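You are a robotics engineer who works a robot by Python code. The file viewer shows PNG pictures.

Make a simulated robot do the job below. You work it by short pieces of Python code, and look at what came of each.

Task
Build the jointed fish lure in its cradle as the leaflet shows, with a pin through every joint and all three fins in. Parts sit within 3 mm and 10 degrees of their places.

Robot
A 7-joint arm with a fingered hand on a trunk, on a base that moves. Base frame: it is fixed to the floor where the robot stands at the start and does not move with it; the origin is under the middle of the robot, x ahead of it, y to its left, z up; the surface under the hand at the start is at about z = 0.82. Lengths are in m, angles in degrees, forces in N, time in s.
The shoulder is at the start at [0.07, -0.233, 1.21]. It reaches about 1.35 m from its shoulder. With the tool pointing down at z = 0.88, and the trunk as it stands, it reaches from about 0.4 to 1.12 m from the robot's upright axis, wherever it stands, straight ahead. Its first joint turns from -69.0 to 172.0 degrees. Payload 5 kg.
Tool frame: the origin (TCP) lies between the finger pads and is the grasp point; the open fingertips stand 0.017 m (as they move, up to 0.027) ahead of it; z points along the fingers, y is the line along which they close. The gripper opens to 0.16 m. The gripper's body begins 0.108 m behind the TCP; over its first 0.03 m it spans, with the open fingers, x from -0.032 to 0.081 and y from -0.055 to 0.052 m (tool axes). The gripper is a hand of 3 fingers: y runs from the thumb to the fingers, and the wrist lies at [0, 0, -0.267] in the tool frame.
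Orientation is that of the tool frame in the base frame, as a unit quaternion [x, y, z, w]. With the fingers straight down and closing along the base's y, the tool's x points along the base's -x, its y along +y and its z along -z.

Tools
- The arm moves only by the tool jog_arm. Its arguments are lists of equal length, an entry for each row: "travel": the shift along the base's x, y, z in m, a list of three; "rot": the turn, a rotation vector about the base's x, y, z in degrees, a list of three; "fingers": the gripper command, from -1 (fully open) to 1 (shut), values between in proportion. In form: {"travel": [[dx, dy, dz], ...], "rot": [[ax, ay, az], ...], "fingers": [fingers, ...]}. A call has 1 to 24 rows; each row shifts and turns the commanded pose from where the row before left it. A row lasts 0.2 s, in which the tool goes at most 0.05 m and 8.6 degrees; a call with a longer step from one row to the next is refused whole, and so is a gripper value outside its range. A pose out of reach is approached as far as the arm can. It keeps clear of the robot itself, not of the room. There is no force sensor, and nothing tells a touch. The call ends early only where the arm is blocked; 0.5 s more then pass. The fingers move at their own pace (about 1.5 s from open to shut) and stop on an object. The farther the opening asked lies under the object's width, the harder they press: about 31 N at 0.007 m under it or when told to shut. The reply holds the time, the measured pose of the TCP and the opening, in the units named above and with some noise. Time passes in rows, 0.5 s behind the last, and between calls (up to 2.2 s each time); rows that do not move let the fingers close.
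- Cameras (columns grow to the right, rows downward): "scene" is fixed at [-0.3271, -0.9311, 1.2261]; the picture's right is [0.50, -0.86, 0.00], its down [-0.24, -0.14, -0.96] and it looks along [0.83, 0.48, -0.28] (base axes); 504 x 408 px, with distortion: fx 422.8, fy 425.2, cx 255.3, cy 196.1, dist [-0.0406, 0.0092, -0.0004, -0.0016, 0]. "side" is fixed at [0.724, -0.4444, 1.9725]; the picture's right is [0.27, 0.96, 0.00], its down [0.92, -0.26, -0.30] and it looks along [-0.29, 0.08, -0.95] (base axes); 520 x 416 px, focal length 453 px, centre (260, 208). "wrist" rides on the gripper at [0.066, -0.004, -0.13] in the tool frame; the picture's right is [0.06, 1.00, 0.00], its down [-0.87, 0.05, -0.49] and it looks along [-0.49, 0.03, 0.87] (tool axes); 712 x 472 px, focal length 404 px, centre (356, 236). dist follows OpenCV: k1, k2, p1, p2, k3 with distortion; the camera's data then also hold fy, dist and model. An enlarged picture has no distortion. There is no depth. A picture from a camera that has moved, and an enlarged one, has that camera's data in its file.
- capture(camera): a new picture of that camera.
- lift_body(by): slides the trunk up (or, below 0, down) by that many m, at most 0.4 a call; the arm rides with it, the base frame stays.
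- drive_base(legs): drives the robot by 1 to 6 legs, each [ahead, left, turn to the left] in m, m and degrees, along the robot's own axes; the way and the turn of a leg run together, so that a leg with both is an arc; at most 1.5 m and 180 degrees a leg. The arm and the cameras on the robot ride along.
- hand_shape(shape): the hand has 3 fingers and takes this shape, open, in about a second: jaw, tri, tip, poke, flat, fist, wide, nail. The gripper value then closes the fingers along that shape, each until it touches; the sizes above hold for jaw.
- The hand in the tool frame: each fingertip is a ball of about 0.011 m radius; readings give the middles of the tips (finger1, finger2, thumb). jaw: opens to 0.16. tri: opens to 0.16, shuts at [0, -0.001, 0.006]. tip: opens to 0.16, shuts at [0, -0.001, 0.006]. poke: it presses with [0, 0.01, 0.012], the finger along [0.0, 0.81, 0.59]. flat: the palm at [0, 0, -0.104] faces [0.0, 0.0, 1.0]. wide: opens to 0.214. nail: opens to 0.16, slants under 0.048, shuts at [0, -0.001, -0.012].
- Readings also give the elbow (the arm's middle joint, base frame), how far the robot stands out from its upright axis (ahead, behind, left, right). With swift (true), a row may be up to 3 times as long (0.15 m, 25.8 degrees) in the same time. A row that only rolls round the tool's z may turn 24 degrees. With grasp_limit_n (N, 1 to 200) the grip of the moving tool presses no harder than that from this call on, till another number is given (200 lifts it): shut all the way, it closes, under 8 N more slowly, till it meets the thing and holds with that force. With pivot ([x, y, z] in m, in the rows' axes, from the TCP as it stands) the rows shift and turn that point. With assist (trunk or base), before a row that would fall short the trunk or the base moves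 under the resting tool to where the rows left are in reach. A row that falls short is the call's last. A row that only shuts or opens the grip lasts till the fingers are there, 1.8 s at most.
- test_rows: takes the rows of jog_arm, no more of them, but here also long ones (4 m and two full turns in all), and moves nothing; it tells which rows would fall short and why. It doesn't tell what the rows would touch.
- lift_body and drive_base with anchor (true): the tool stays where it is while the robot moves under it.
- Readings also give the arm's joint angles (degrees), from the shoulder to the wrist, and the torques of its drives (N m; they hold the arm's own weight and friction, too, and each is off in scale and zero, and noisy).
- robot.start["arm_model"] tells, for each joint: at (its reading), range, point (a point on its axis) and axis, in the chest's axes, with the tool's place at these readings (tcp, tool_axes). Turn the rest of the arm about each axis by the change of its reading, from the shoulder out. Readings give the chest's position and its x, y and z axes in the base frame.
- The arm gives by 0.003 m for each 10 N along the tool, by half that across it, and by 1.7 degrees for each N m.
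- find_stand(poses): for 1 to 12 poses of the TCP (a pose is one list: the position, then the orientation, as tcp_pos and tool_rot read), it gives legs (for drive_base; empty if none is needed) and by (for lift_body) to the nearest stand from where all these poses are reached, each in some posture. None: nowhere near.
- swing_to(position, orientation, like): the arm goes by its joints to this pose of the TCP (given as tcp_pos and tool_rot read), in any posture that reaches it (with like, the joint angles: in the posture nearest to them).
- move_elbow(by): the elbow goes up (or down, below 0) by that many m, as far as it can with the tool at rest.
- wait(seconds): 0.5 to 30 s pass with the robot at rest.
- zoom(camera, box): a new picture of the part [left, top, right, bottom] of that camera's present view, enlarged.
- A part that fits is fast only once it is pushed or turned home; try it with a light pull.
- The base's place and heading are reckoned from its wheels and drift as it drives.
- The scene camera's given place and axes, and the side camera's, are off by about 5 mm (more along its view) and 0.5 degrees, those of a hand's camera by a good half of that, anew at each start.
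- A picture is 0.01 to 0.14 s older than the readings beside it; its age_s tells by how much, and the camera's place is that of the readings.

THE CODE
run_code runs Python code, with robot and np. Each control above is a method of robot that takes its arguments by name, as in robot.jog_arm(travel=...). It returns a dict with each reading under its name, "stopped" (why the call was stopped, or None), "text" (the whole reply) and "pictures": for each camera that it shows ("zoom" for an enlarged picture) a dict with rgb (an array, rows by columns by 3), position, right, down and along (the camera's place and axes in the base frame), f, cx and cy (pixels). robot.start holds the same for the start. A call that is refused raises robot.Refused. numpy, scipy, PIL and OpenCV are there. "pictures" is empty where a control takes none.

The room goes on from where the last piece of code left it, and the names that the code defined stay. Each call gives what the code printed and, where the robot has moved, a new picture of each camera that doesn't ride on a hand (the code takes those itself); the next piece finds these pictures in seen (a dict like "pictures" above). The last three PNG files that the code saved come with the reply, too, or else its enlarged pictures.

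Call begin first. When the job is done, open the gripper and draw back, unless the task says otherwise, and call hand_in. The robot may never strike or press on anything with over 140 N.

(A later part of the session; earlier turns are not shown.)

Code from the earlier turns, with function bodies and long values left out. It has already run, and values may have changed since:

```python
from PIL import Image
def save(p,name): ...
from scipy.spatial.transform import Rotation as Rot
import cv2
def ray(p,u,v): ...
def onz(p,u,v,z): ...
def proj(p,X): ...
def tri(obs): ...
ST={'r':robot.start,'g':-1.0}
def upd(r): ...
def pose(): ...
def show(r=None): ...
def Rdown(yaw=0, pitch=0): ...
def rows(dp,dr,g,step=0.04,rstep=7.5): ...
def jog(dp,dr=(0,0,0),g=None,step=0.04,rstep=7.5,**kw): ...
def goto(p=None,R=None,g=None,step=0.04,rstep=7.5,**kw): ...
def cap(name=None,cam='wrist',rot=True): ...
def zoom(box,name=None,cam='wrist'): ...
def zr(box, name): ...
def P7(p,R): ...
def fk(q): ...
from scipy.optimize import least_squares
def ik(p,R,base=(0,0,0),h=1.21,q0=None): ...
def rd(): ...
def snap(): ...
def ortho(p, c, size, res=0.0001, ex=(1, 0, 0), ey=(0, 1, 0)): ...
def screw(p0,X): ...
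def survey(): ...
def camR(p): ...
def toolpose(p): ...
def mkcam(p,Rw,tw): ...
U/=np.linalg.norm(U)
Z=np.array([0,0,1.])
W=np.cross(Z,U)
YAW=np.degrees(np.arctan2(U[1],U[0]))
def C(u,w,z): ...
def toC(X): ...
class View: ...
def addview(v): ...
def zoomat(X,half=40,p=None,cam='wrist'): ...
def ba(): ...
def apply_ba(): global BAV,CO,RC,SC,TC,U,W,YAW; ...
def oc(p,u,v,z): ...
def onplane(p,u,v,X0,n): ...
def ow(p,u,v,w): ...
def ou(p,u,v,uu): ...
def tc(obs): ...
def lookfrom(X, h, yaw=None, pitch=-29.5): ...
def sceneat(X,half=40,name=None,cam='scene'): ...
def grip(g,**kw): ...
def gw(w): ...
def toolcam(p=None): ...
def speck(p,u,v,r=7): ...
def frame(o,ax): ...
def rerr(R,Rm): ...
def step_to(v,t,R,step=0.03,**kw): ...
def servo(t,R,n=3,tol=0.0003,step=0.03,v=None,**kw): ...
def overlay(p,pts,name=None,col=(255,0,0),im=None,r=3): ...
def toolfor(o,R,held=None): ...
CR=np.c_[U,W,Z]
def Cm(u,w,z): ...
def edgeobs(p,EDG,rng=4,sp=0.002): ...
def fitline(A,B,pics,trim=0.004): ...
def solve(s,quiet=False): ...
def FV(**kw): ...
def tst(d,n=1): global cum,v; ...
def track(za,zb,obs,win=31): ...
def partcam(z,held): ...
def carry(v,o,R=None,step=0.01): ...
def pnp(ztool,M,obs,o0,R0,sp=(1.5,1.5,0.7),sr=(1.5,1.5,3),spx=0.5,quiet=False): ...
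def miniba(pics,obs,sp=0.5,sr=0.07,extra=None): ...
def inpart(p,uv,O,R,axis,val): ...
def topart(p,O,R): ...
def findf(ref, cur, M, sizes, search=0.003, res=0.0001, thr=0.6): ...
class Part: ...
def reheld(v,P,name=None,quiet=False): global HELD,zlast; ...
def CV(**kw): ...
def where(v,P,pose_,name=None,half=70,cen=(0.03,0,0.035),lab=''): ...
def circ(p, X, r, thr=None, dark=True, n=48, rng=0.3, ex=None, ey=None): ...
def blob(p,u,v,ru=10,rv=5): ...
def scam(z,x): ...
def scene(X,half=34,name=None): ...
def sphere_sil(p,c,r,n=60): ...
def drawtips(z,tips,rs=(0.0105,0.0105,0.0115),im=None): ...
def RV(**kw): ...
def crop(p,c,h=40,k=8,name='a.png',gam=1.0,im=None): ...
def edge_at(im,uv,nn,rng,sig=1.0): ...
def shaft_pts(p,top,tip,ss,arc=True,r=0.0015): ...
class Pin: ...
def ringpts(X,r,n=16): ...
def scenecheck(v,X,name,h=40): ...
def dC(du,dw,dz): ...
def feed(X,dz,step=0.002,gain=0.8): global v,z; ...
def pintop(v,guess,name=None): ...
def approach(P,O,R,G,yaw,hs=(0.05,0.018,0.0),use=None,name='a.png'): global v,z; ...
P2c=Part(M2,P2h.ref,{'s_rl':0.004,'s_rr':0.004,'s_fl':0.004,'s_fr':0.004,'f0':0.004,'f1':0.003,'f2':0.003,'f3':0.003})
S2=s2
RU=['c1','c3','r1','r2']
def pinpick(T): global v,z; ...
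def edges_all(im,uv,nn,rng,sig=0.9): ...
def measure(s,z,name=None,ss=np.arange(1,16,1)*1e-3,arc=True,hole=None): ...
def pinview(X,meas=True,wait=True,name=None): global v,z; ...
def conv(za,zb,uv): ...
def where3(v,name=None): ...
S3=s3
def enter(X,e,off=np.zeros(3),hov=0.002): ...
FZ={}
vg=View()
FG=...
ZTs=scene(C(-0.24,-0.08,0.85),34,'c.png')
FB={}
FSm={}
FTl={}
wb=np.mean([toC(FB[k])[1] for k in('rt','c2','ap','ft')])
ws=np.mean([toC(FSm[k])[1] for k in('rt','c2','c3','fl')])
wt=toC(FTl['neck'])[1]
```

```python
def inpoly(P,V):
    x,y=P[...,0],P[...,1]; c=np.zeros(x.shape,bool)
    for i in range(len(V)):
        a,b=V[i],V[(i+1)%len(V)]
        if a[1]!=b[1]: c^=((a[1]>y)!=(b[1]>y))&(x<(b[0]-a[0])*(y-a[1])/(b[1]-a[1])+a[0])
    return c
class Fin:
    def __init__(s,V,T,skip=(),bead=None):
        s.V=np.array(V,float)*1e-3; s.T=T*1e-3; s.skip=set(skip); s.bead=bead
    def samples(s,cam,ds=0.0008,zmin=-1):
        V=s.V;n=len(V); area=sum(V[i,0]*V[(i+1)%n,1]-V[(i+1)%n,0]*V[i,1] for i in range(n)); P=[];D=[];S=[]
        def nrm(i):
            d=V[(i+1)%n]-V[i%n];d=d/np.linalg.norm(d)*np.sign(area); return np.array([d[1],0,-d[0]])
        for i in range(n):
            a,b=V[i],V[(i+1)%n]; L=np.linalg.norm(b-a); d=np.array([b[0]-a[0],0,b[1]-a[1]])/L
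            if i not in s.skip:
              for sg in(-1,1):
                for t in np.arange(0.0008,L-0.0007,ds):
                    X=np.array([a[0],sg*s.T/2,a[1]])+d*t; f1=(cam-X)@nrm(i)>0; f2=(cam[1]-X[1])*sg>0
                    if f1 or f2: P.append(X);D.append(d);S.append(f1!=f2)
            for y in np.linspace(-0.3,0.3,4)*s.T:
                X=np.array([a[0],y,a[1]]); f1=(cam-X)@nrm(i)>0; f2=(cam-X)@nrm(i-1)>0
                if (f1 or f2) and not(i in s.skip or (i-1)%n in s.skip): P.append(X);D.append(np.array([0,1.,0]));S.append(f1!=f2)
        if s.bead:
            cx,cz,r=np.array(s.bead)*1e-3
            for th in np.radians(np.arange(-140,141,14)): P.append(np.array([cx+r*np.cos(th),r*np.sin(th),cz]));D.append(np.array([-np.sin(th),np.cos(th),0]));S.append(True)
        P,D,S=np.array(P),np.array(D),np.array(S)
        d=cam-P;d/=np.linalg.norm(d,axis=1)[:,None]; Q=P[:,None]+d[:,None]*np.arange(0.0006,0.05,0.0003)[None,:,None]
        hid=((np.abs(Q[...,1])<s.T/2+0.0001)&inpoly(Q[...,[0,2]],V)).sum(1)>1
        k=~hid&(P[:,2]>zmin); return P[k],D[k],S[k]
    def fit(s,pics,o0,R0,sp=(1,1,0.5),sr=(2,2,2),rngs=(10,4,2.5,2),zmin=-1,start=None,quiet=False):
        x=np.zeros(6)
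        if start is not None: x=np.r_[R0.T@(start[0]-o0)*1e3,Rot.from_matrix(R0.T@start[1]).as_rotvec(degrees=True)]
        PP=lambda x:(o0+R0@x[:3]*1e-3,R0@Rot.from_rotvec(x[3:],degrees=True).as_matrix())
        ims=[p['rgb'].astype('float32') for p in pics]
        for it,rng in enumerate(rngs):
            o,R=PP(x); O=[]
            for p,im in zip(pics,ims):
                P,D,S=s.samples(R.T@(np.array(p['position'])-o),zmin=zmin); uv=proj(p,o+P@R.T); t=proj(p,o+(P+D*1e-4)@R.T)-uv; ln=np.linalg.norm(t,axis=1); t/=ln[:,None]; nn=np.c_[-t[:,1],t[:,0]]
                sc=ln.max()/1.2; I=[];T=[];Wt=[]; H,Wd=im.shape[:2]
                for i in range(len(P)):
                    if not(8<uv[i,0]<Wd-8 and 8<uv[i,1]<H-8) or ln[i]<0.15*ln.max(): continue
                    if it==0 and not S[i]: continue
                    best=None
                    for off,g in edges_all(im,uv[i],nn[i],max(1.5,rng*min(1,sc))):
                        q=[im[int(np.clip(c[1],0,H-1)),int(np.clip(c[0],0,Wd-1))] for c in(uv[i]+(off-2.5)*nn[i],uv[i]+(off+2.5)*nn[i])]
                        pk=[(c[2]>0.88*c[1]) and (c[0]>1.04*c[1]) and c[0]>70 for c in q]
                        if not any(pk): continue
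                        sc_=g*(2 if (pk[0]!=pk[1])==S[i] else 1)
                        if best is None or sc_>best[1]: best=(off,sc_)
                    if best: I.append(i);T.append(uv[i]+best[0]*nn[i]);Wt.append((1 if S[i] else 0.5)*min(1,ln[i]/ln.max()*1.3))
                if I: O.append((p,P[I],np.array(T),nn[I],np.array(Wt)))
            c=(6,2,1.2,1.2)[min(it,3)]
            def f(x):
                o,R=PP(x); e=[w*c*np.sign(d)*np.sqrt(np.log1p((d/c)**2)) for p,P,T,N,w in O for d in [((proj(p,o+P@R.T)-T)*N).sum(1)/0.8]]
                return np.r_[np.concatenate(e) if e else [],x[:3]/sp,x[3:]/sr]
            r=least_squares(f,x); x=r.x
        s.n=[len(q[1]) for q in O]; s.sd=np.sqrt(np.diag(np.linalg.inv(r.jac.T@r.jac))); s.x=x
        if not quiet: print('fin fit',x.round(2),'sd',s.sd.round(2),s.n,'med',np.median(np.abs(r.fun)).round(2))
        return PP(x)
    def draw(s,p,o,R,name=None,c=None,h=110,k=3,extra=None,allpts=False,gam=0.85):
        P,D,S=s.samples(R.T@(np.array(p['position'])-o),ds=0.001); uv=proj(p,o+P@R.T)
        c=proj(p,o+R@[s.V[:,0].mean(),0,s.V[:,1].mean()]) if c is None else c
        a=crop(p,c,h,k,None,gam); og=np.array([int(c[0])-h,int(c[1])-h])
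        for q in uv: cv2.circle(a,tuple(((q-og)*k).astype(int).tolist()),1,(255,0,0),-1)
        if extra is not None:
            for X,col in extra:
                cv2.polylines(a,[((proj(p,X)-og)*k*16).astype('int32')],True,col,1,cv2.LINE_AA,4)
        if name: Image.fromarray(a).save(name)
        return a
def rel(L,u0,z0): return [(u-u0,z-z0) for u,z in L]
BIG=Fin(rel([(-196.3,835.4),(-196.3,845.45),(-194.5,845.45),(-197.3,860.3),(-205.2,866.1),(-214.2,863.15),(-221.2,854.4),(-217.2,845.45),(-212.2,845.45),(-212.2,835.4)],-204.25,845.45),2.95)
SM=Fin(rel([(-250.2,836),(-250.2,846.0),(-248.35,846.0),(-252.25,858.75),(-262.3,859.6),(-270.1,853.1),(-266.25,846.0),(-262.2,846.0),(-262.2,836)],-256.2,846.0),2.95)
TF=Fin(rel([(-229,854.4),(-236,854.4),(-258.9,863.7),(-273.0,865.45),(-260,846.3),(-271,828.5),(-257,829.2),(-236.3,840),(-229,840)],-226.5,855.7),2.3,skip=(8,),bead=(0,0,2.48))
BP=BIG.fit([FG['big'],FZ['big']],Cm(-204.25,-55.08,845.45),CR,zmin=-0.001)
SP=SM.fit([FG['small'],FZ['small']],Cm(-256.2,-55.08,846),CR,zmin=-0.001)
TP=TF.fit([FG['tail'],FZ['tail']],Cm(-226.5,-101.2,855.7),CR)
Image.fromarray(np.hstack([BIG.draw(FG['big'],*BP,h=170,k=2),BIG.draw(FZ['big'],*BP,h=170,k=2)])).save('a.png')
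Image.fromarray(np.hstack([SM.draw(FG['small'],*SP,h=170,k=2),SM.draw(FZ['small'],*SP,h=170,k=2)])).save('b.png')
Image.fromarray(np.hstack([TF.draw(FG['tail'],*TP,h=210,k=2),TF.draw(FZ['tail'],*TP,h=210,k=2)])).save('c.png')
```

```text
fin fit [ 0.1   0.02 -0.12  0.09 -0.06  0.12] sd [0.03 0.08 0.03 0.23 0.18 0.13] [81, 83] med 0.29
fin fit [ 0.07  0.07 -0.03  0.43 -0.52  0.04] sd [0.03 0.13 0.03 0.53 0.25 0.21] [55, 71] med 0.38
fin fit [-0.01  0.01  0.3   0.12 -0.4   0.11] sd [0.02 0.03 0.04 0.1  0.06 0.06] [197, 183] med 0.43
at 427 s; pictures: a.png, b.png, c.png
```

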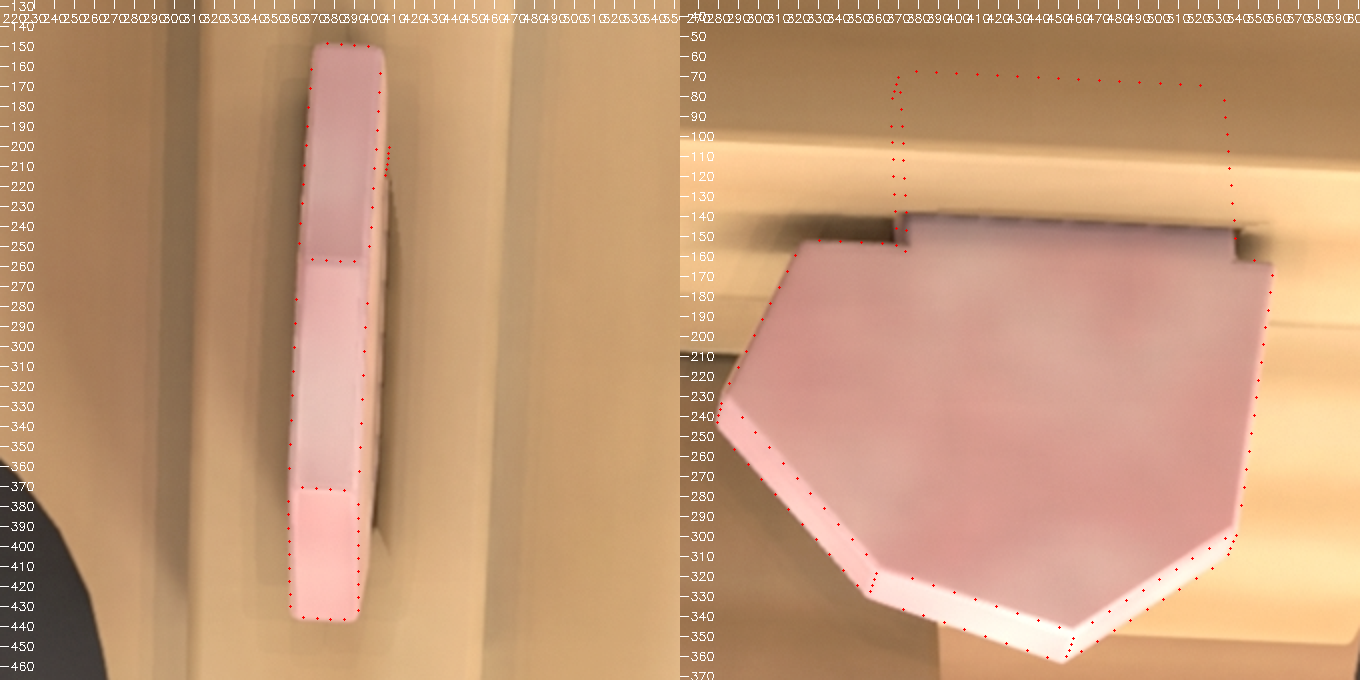

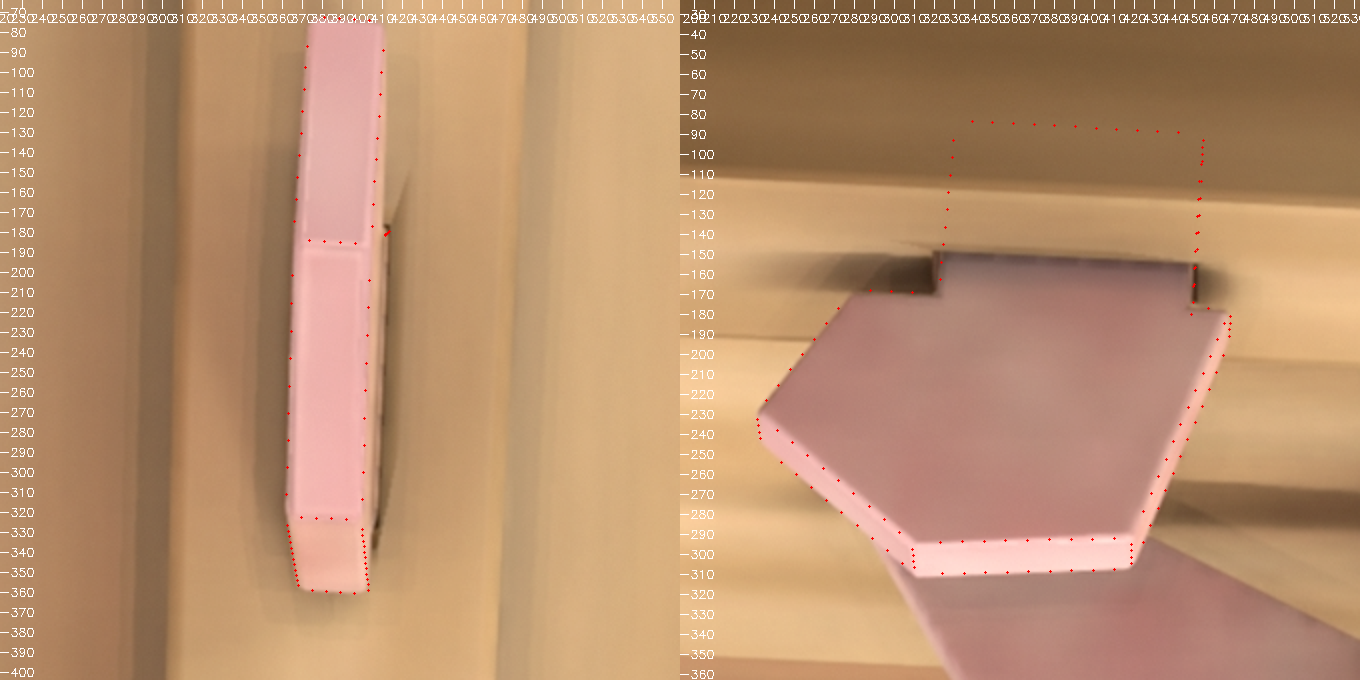

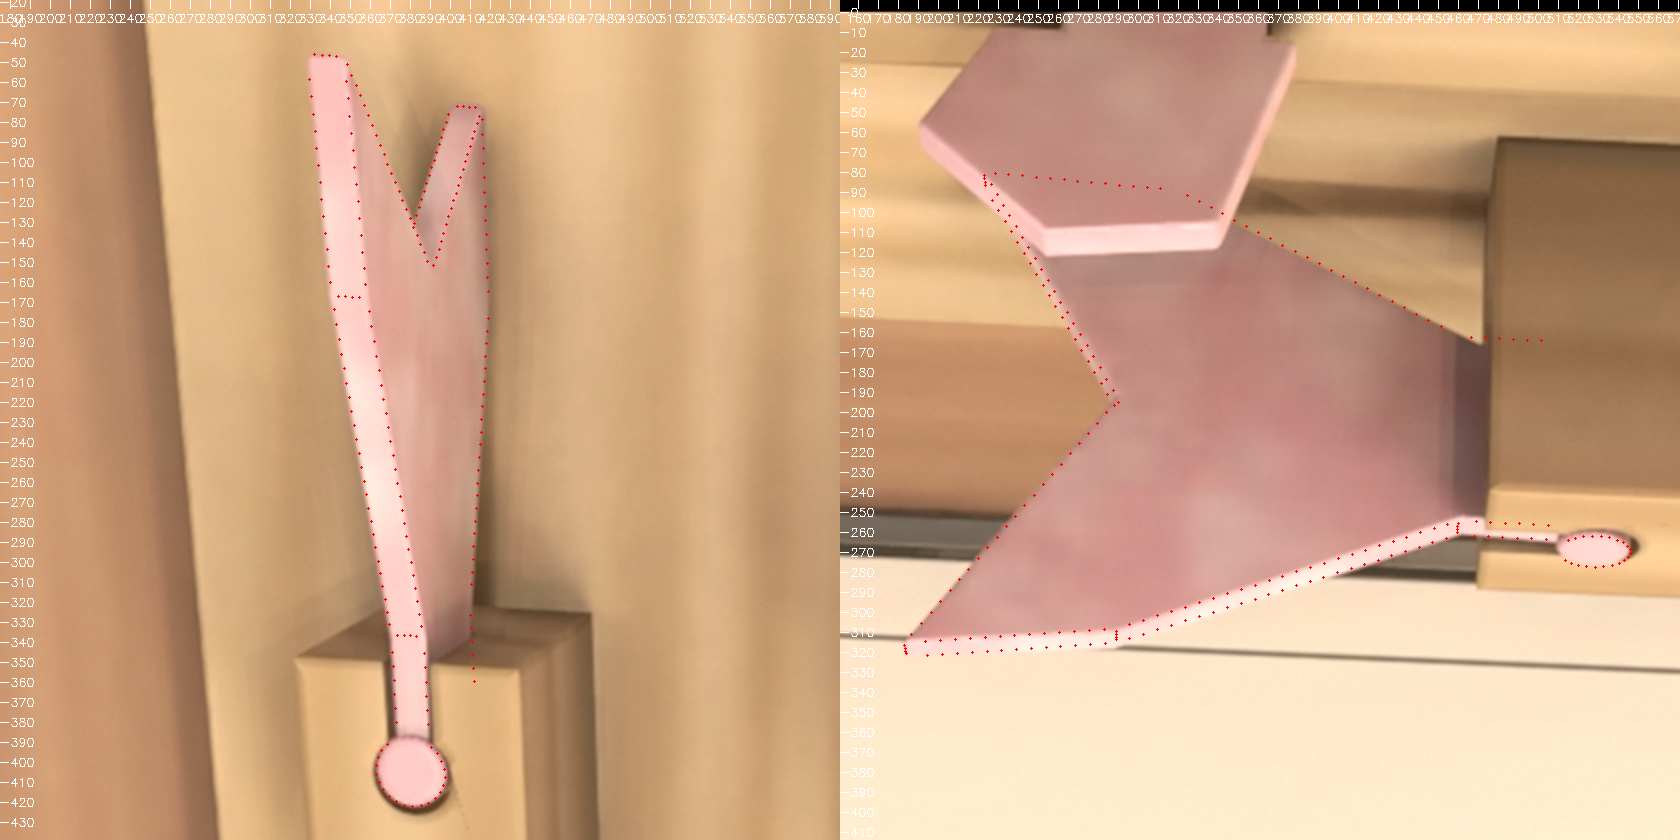

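```python
BIG.T=SM.T=0.003
BP=BIG.fit([FG['big'],FZ['big']],Cm(-204.25,-55.08,845.45),CR,zmin=-0.001)
SP=SM.fit([FG['small'],FZ['small']],Cm(-256.2,-55.08,846),CR,zmin=-0.001)
goto(C(-0.21,-0.05,0.93),Rdown(YAW)); upd(robot.hand_shape(shape='tip')); grip(gw(0.014),grasp_limit_n=5)
R=Rdown(YAW); t=Cm(-208.3,-55.4,861.5)
goto(t+[0,0,0.03],R); v=servo(t+[0,0,0.014],R,n=1,step=0.012,use=RU)
v=servo(t,R,n=4,tol=0.0005,step=0.004,v=v,use=RU)
FBX=[310,140,410,270]
z=v.box(FBX); BIG.fit([z],*BP,zmin=-0.001); BIG.draw(z,*BP,'a.png',h=170,k=2); save(v.p,'b.png'); scene(t,34,'c.png');
```

```text
fin fit [ 0.07  0.05 -0.14  0.13  0.14  0.14] sd [0.03 0.08 0.03 0.24 0.17 0.14] [82, 84] med 0.28
fin fit [ 0.06  0.1  -0.03  0.48 -0.48  0.01] sd [0.03 0.12 0.03 0.53 0.25 0.21] [55, 75] med 0.41
err uwz [-0.17 -0.68 -0.46] rot [-0.04 -0.26  0.17] ['c1', 'c3']
err uwz [0.16 0.13 0.37] rot [ 0.03 -0.18 -0.31] ['c1', 'c3']
err uwz [ 0.02  0.18 -0.06] rot [-0.02  0.17  0.2 ] ['c1', 'c3']
err uwz [0.26 0.35 0.09] rot [ 0.04  0.27 -0.29] ['c1', 'c3']
err uwz [-0.14  0.14 -0.24] rot [-0.31 -0.    0.21] ['c1', 'c3']
fin fit [ 0.04  0.02  0.58  0.24 -1.18 -0.19] sd [0.23 0.15 0.29 0.4  0.49 0.24] [69] med 0.14
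at 440 s; pictures: scene, side, a.png, b.png, c.png
```

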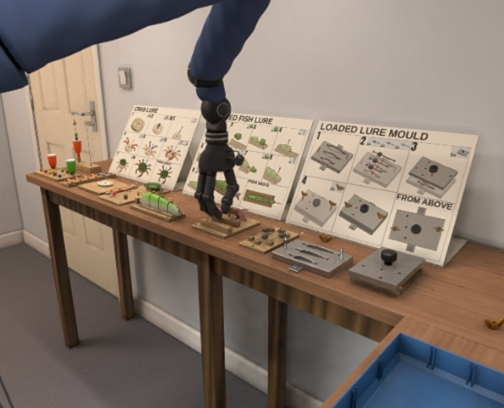

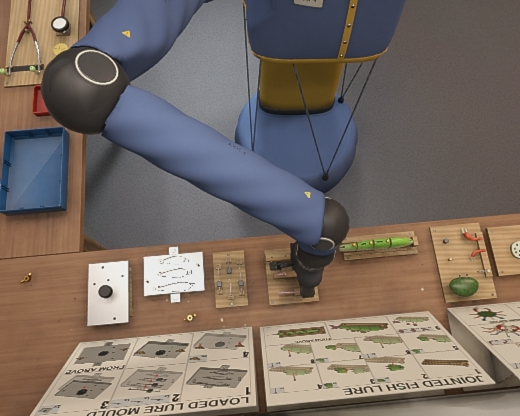

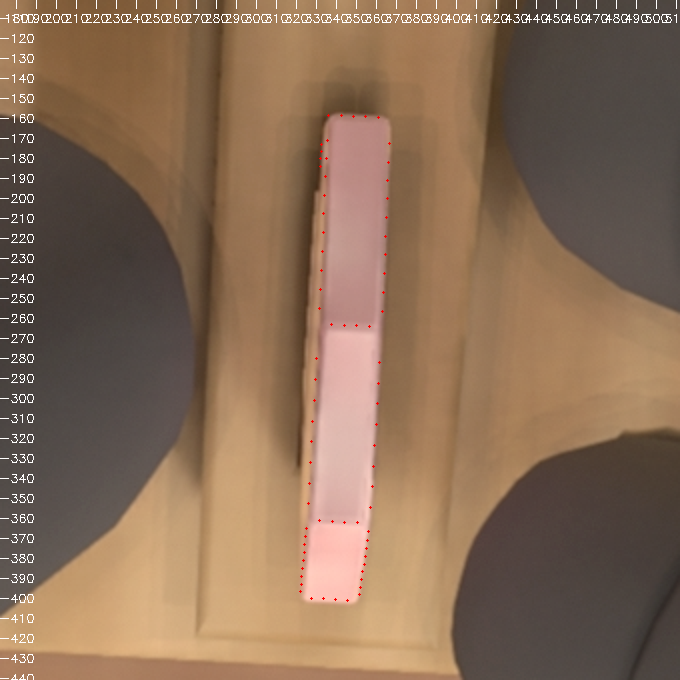

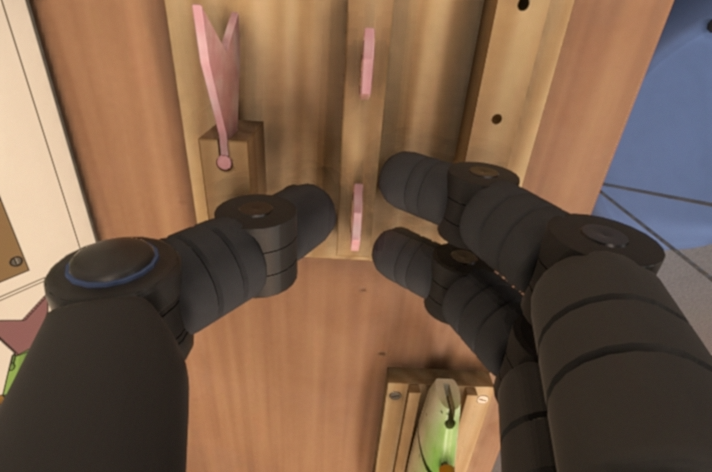

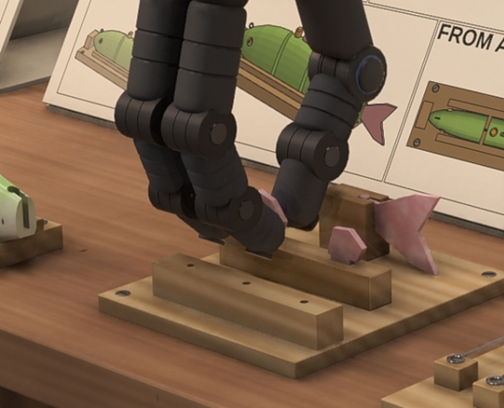

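```python
grip(gw(0.007),grasp_limit_n=5); grip(1.0,grasp_limit_n=5); v=RV(); show(); z=v.box(FBX)
bp=BIG.fit([z],*BP,zmin=-0.001,sp=(0.5,1,0.15),sr=(3,0.5,3),rngs=(20,6,2.5,2)); BIG.draw(z,*bp,'a.png',h=170,k=2); save(v.p,'b.png'); scene(t,34,'c.png');
```

```text
t 442.3 tcp [0.5756, -0.2877, 0.8617] x [-0.1733 -0.9849  0.0043] z [-0.0018 -0.0041 -1.    ] w 0.0 tips [[0.0155, 0.0115, 0.0057], [-0.0151, 0.01, 0.0059], [-0.0006, -0.0109, 0.0049]] q [114.7, 21.5, -124.3, 105.8, -60.8, 15.3, -13.3]
fin fit [ 0.14 -0.08  0.   -2.24 -0.3  -1.03] sd [0.12 0.17 0.14 0.5  0.33 0.25] [70] med 0.28
at 442 s; pictures: scene, side, a.png, b.png, c.png
```

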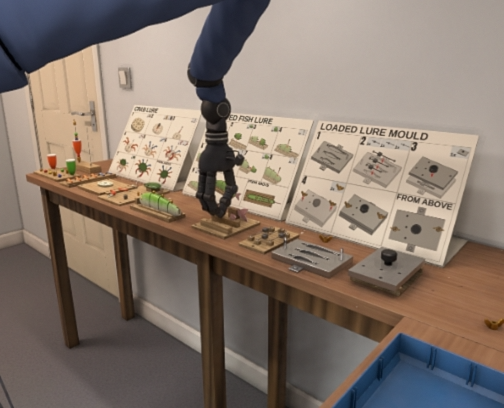

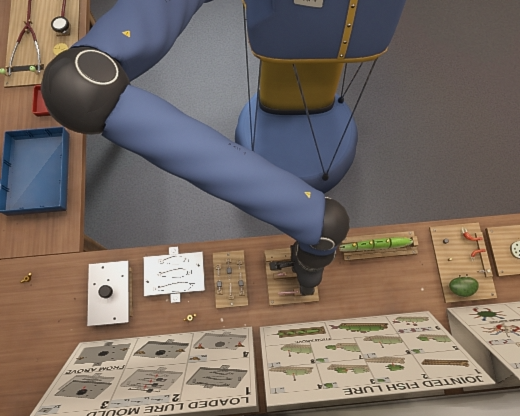

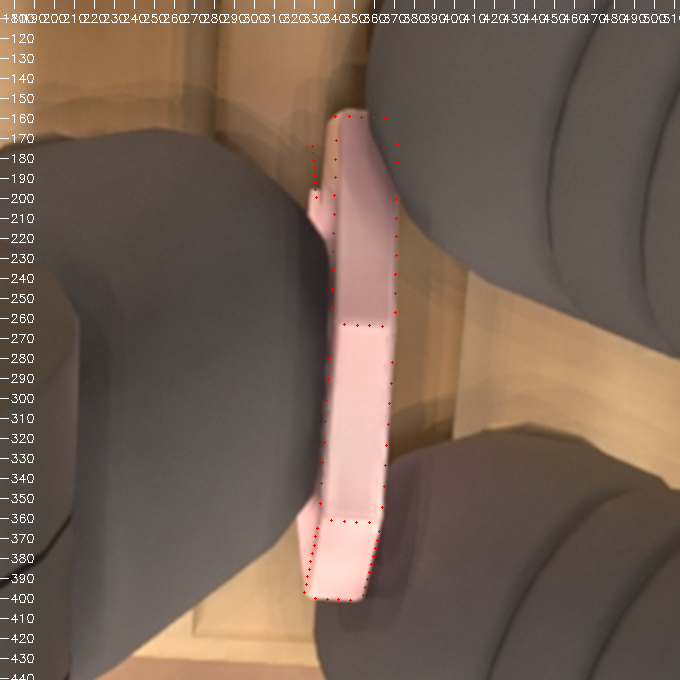

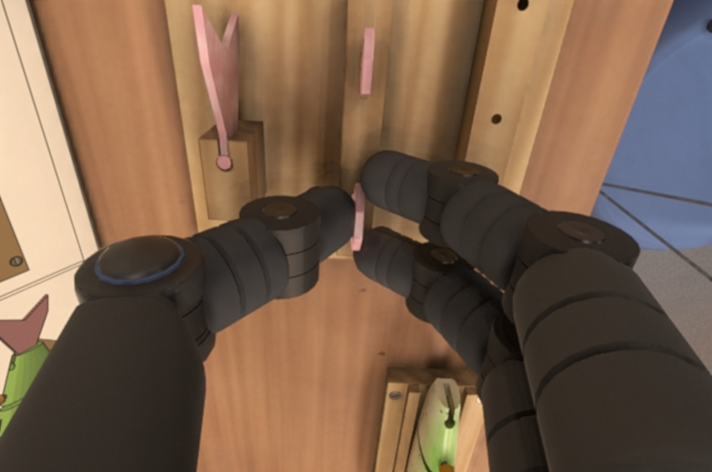

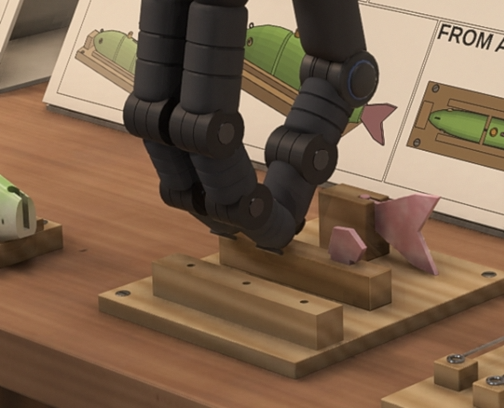

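```python
FH=(v.tool(bp[0]),v.R.T@bp[1])
jog([0,0,0.03],step=0.004); v=RV(); z=v.box(FBX); show()
FH=BIG.fit([toolcam(z)],*FH,zmin=-0.001,sp=(0.5,1,0.15),sr=(3,0.7,3),rngs=(12,6,2.5,2)); BIG.draw(toolcam(z),*FH,'a.png',h=170,k=2)
zs=scene(v.world(FH[0]),34,'b.png'); BIG.draw(zs,v.world(FH[0]),v.R@FH[1],'c.png',h=40,k=8)
```

```text
t 444.8 tcp [0.5761, -0.2871, 0.8914] x [-0.1733 -0.9849  0.0043] z [-0.0018 -0.0041 -1.    ] w 0.0 tips [[0.0155, 0.0115, 0.0057], [-0.0151, 0.01, 0.0059], [-0.0006, -0.0109, 0.0049]] q [116.6, 22.1, -123.1, 106.1, -62.3, 17.3, -13.5]
fin fit [ 0.04 -0.33 -0.03 -1.89  0.04  0.21] sd [0.13 0.18 0.14 0.54 0.36 0.26] [70] med 0.28
at 445 s; pictures: scene, side, a.png, b.png, c.png
```

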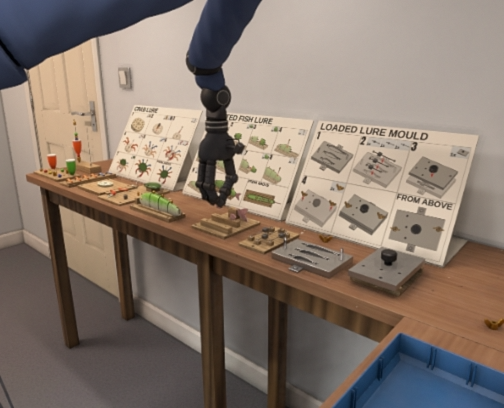

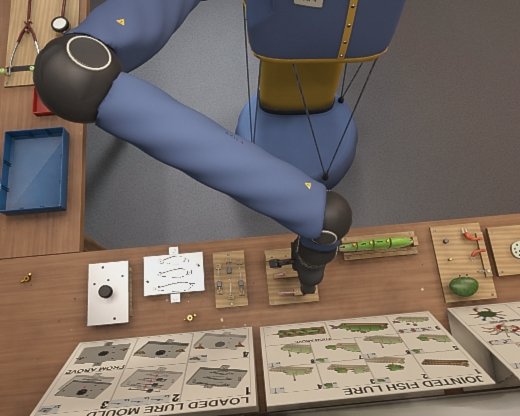

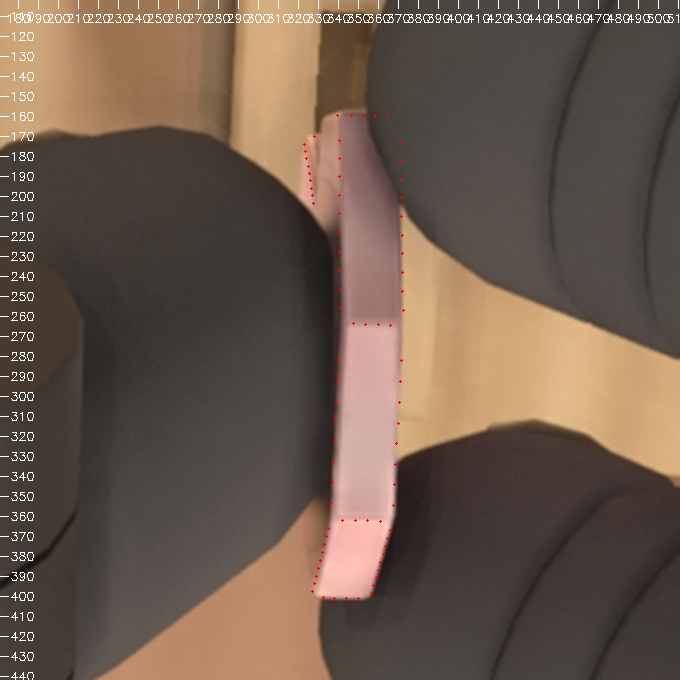

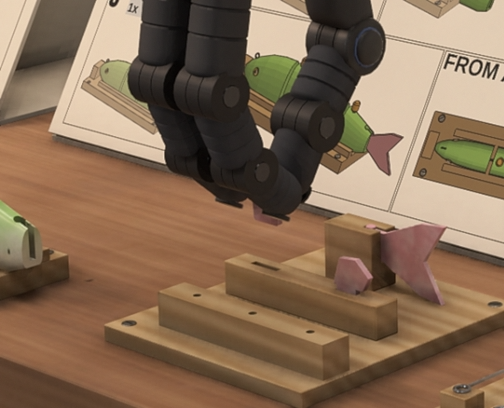

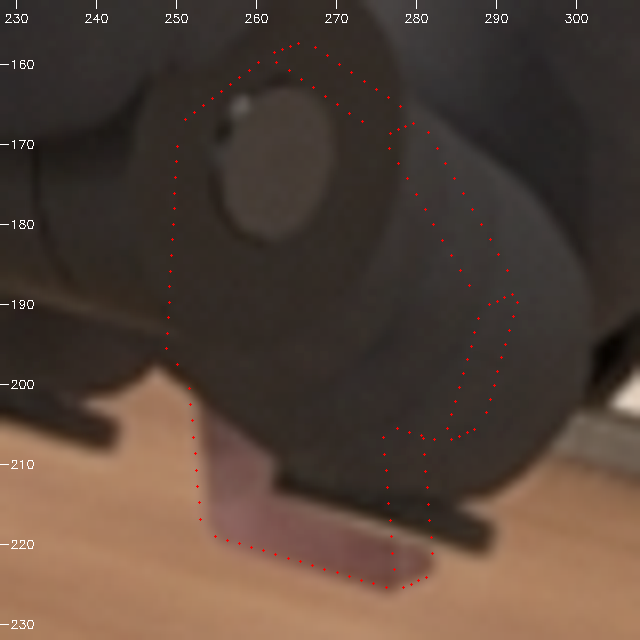

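```python
def intool(v,p): return mkcam(p,v.R.T@camR(p),v.tool(p['position']))
FH=BIG.fit([toolcam(z),intool(v,zs)],*FH,sp=(0.5,1,0.3),sr=(3,1,3),rngs=(4,3,2.5,2)); FH0=FH
HELD=FH
jog([0,0,0.045],step=0.02)
slot0=S2[0]+S2[1]@[0.0139,0,0.0452]
t,R=toolfor(slot0+[0,0,0.010+0.03],CR); goto(t+[0,0,0.02],R,step=0.03); goto(t-0.012*U*0+[0,0,0],R)
v=CV(); save(v.p,'a.png'); zsl=v.zoom(slot0,45); 
S2=where(v,P2c,S2,'b.png',cen=(0.014,0,0.045),lab='seg2',half=45)
z=v.box(FBX); FH=BIG.fit([toolcam(z)],*FH0,sp=(0.3,1,0.15),sr=(2,0.4,2),rngs=(8,4,2.5,2)); BIG.draw(toolcam(z),*FH,'c.png',h=170,k=2)
```

```text
fin fit [ 0.1  -0.18 -0.33 -0.69  0.32 -0.23] sd [0.14 0.12 0.14 0.4  0.36 0.24] [69, 27] med 0.32
seg2 3 uwz [-23.8    0.59 831.51] rot [ 0.   -0.04 -8.94]
fin fit [ 0.08  0.1  -0.    0.2  -0.17  0.07] sd [0.11 0.18 0.13 0.51 0.28 0.25] [70] med 0.24
at 449 s; pictures: scene, side, a.png, b.png, c.png
```

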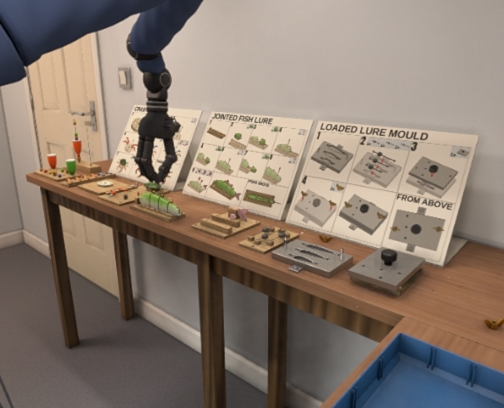

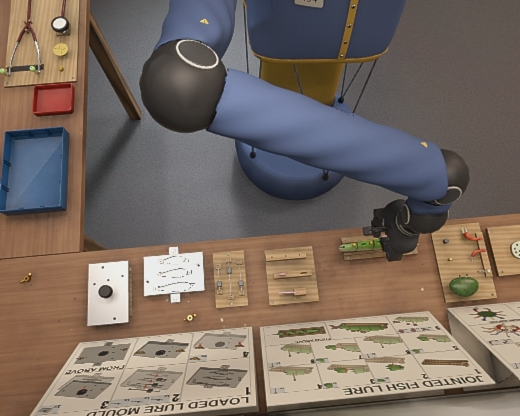

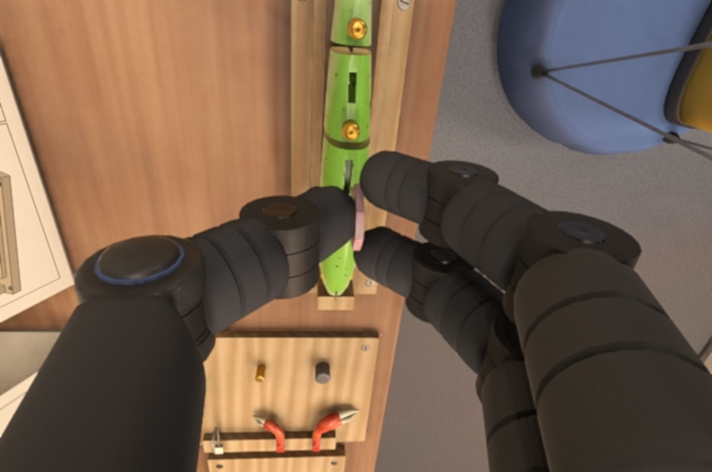

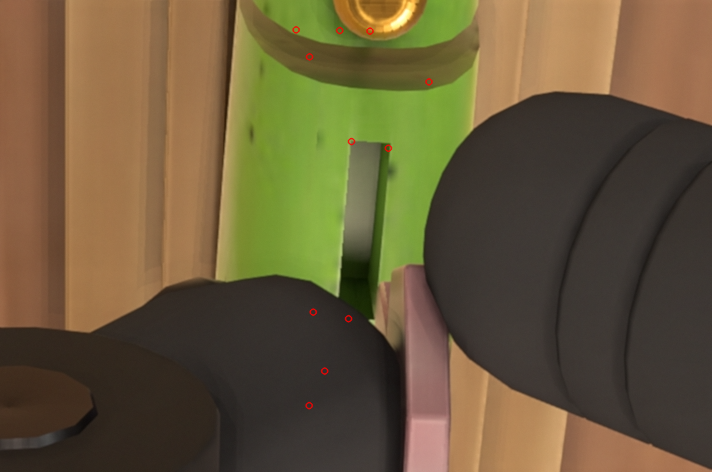

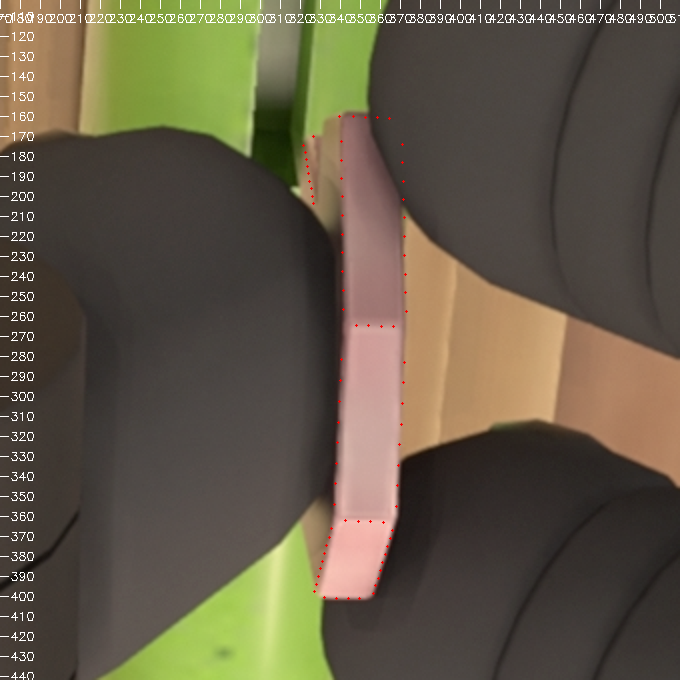

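```python
def slotfit(z,c,L,zr,zf,Wd=0.0034,yaw=0,fixed=False,rngs=(10,4,2),parts='lrab',xr=(-1,1)):
    im=z['rgb'].astype('float32'); x=np.array([0,0,yaw,L*1e3,Wd*1e3])
    def pts(x):
        ax=Rot.from_euler('z',x[2],degrees=True).apply(U); ay=np.cross(Z,ax); cc=c+U*x[0]*1e-3+W*x[1]*1e-3; l=x[3]*5e-4;w=x[4]*5e-4
        f=lambda a,b:np.r_[(cc+ax*a*l+ay*b*w)[:2],(zr+zf)/2+a*(zf-zr)/2]
        P=[];N=[]
        for a in np.linspace(-0.9,0.9,20):
            if xr[0]<=a<=xr[1]:
                if 'l' in parts: P.append(f(a,-1));N.append(-ay)
                if 'r' in parts: P.append(f(a,1));N.append(ay)
        for b in np.linspace(-0.6,0.6,6):
            if 'a' in parts: P.append(f(-1,b));N.append(-ax)
            if 'b' in parts: P.append(f(1,b));N.append(ax)
        return np.array(P),np.array(N),np.array([f(-1,-1),f(-1,1),f(1,1),f(1,-1)]),f(0,0)
    x0=x.copy()
    for rng in rngs:
        P,N,_,_=pts(x); uv=proj(z,P); nn=proj(z,P+N*1e-4)-uv; nn/=np.linalg.norm(nn,axis=1)[:,None]; I=[];T=[]
        for i in range(len(P)):
            E=[e for e in edges_all(im,uv[i],nn[i],rng)]
            E=[e for e in E for q in [im[int(uv[i,1]+(e[0]+3)*nn[i,1]),int(uv[i,0]+(e[0]+3)*nn[i,0])]] if q[1]>q[0]*1.02 and q[1]>q[2]*1.15]
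            if E:
                gm=max(e[1] for e in E); e=max([e for e in E if e[1]>0.4*gm],key=lambda e:e[0]); I.append(i);T.append(uv[i]+e[0]*nn[i])
        f=lambda x:np.r_[((proj(z,pts(x)[0][I])-np.array(T))*nn[I]).sum(1),(x-x0)*[.3,.3,3 if fixed else .1,100 if fixed else .1,100 if fixed else .1]]
        r=least_squares(f,x,loss='cauchy',f_scale=0.6);x=r.x
    _,_,cor,cen=pts(x); print('slot centre',(toC(cen)*1e3).round(2),'yaw %.2f len %.2f wid %.2f'%tuple(x[2:]),len(I),np.median(np.abs(r.fun)).round(2))
    return dict(c=cen,yaw=x[2],L=x[3]*1e-3,W=x[4]*1e-3,cor=cor,zr=zr,zf=zf)
def drawpoly(z,X,name):
    a=np.ascontiguousarray(z['rgb']).copy()
    for Y in X: cv2.polylines(a,[((proj(z,Y)-0.5)*16).astype('int32')],True,(255,0,0),1,cv2.LINE_AA,4)
    Image.fromarray(a).save(name)
jog(U*0.035); v=CV(); zA=v.zoom(slot0,40); slot3=S3[0]+S3[1]@[0.01285,0,0.038]; zB=v.zoom(slot3,40)
SL2=slotfit(zA,Cm(-9.6,-0.4,876.6),0.0165,0.8760,0.8773,yaw=-0.9); drawpoly(zA,[SL2['cor']],'a.png')
SL3=slotfit(zB,Cm(-49.8,-0.7,870),0.0125,0.8683,0.8714,yaw=0.8); drawpoly(zB,[SL3['cor']],'b.png')
# check heights with the oblique picture
s=slotfit(zsl,SL2['c'],SL2['L'],SL2['zr'],SL2['zf'],SL2['W'],SL2['yaw'],fixed=True,parts='lra',xr=(-1,0.4)); drawpoly(zsl,[SL2['cor']],'c.png')
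```

```text
slot centre [ -9.77  -0.37 876.65] yaw -1.03 len 15.55 wid 3.57 48 0.11
slot centre [-49.83  -0.66 869.85] yaw 0.44 len 12.14 wid 3.56 14 0.06
slot centre [-10.71  -0.34 876.65] yaw -1.03 len 15.55 wid 3.57 34 0.09
at 451 s; pictures: scene, side, a.png, b.png, c.png
```

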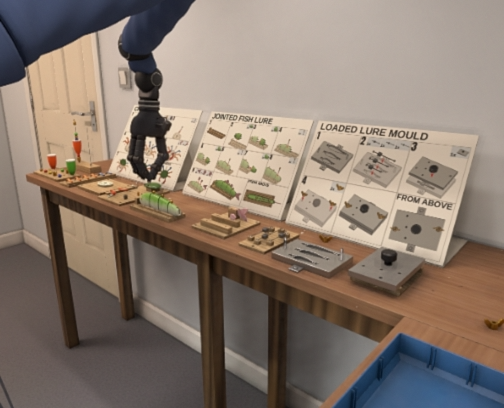

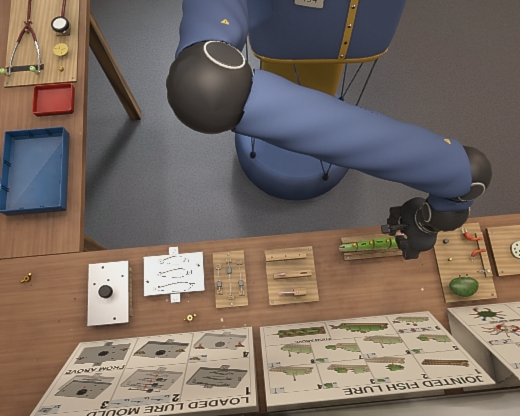

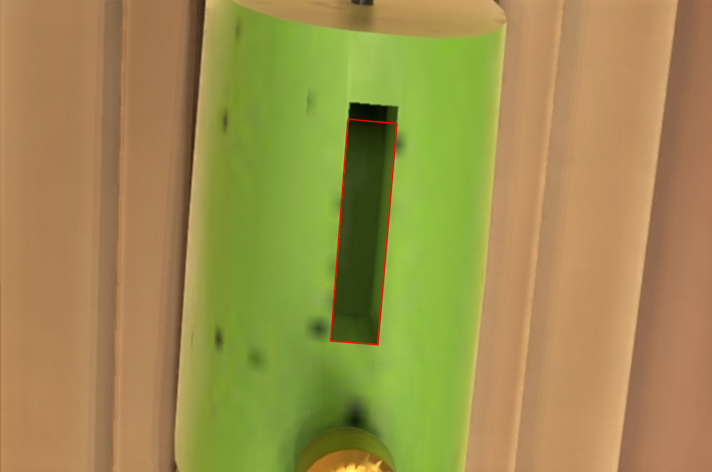

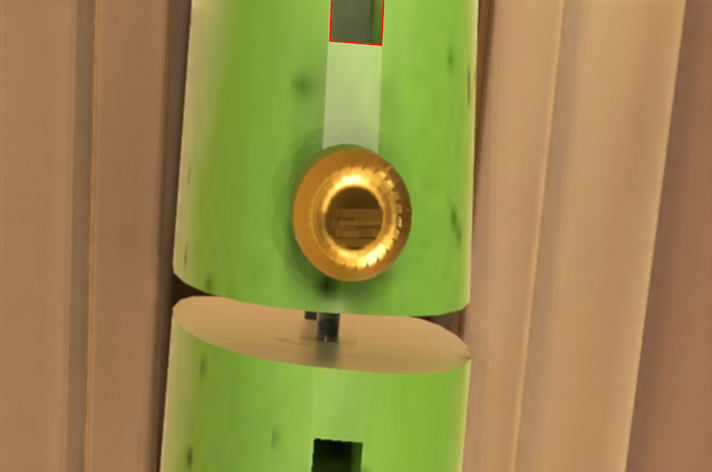

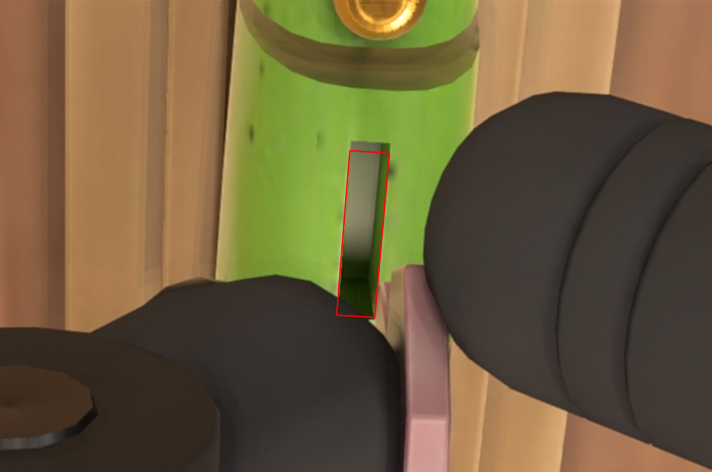

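```python
SL2=slotfit(zA,Cm(-10.35,-0.37,876.6),0.0167,0.8760,0.8773,Wd=0.00357,yaw=-1.0,rngs=(4,2,2)); drawpoly(zA,[SL2['cor']],'a.png')
print(toC(tri([(zA,*proj(zA,SL2['cor'][:2].mean(0))),(zsl,370,142.5)])[0])*1e3)
def slotR(SL): return Rot.from_euler('z',SL['yaw'],degrees=True).as_matrix()@CR
def finview(F,SL,box,name=None,depth=0.010,wait=True,h=170,k=2,**kw):
    global v,z,FH,HELD
    v=CV(wait=wait); z=v.box(box)
    a=dict(sp=(0.3,1,0.15),sr=(2,0.4,2),rngs=(6,3,2.5,2)); a.update(kw)
    FH=F.fit([toolcam(z)],*FH0,start=FH,quiet=True,**a); HELD=FH
    o=v.world(FH[0]);R=v.R@FH[1]; Rs=slotR(SL); b=o+R@[0,0,-depth]; e=(b-SL['c'])@Rs
    print('tab-slot',(e*1e3).round(2),'rot',Rot.from_matrix(Rs.T@R).as_rotvec(degrees=True).round(1),'in hand',F.x.round(2),F.n,'vsd',v.sd[:3].round(2),'t',v.r['clock'])
    if name: F.draw(z,o,R,name,h=h,k=k,extra=[(SL['cor'],(0,0,255))])
    return e
def fingo(SL,e,rot=None,depth=0.010,step=0.004):
    Rs=slotR(SL); R=Rs if rot is None else Rs@Rot.from_rotvec(rot,degrees=True).as_matrix()
    carry(v,SL['c']+Rs@np.array(e)+R@[0,0,depth],R,step=step)
def finscene(F,SL,name,h=30,k=10):
    zs=scene(SL['c'],34); F.draw(zs,v.world(FH[0]),v.R@FH[1],name,c=proj(zs,SL['c']+[0,0,0.003]),h=h,k=k,extra=[(SL['cor'],(0,0,255))]); return zs
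HELD=FH; fingo(SL2,[0,0,0.012],step=0.015); e=finview(BIG,SL2,FBX)
fingo(SL2,[0,0,0.004]); e=finview(BIG,SL2,FBX,'b.png'); zs=finscene(BIG,SL2,'c.png')
```

```text
slot centre [-10.35  -0.36 876.65] yaw -1.01 len 16.71 wid 3.57 52 0.1
[-18.8817  -0.3497 877.2905]
tab-slot [-0.8  -0.87  9.95] rot [-0.6  0.  -0.3] in hand [ 0.07 -0.    0.01 -0.58 -0.33 -0.23] [73] vsd [0.08 0.13 0.16] t 452.8
tab-slot [-0.76  0.22  4.33] rot [-0.5 -0.4 -0.2] in hand [ 0.08 -0.09 -0.   -0.88 -0.32 -0.16] [73] vsd [0.07 0.13 0.15] t 454.0
at 454 s; pictures: scene, side, a.png, b.png, c.png
```

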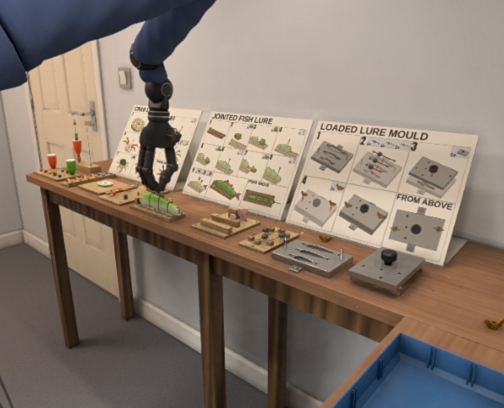

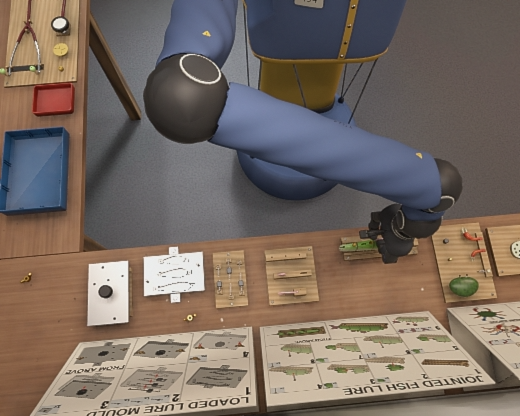

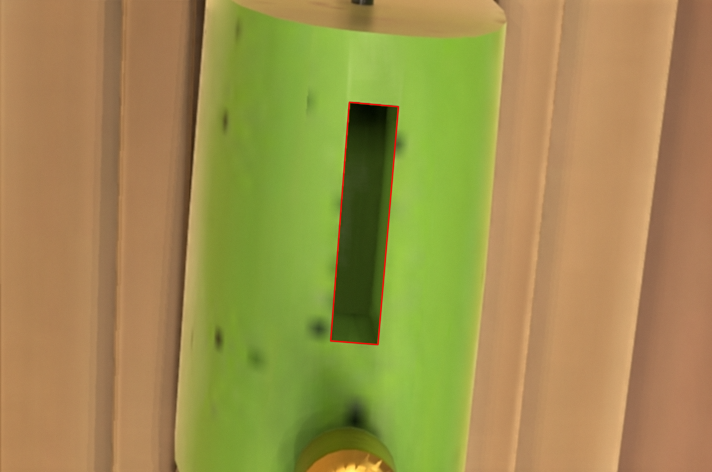

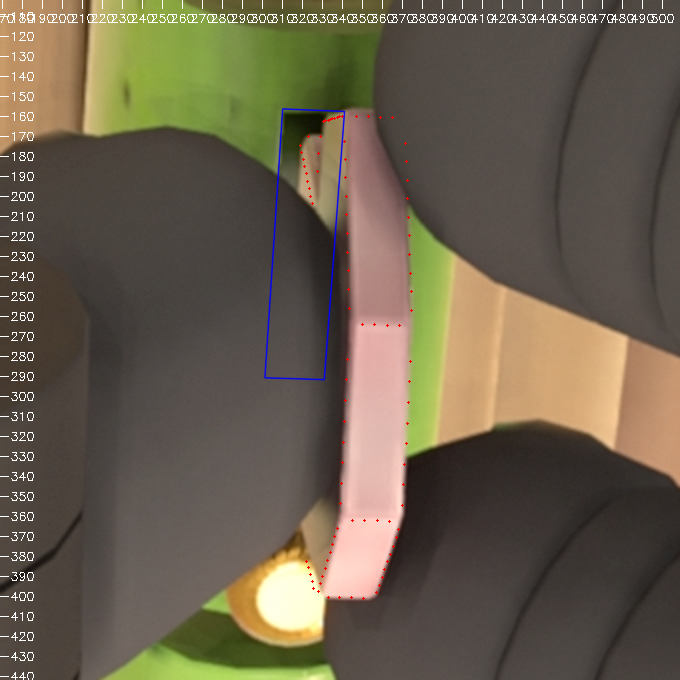

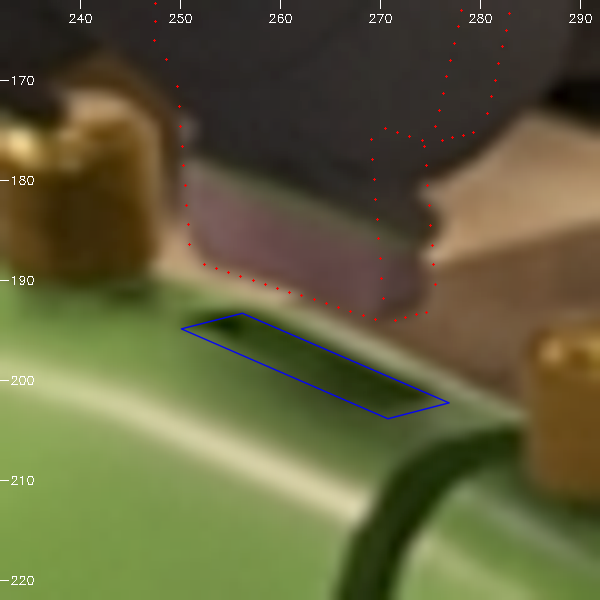

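```python
for by in (0.004,-0.002,-0.002):
    t0=v.t.copy(); r=upd(robot.lift_body(by=by)); e=finview(BIG,SL2,FBX); print(by,((toC(v.t)-toC(t0))*1e3).round(2),ST['r']['joint angles'],ST['r']['trunk travel left (down, up)'])
```

```text
tab-slot [-0.69 -0.09  8.1 ] rot [-0.2 -0.4 -0.3] in hand [ 0.07 -0.03  0.01 -0.7  -0.32 -0.24] [73] vsd [0.08 0.14 0.16] t 455.2
0.004 [ 0.07 -0.44  3.76] [115.0, 6.7, -115.4, 101.7, -63.4, 24.7, -0.4] [-0.604, 0.336]
tab-slot [-0.86 -0.11  5.76] rot [-0.3 -0.5 -0.3] in hand [ 0.07 -0.03  0.01 -0.69 -0.33 -0.25] [73] vsd [0.08 0.14 0.16] t 456.2
-0.002 [-0.18  0.02 -2.34] [114.8, 6.7, -115.4, 101.7, -63.4, 24.6, -0.4] [-0.602, 0.338]
tab-slot [-0.6   0.04  3.96] rot [-0.3 -0.5 -0.2] in hand [ 0.05 -0.04  0.03 -0.72 -0.38 -0.18] [73] vsd [0.08 0.13 0.15] t 457.4
-0.002 [ 0.28  0.16 -1.83] [114.7, 6.7, -115.5, 101.7, -63.3, 24.4, -0.4] [-0.6, 0.34]
at 457 s; pictures: scene, side, 1840_zoom.png, 1841_zoom.png, 1842_zoom.png
```

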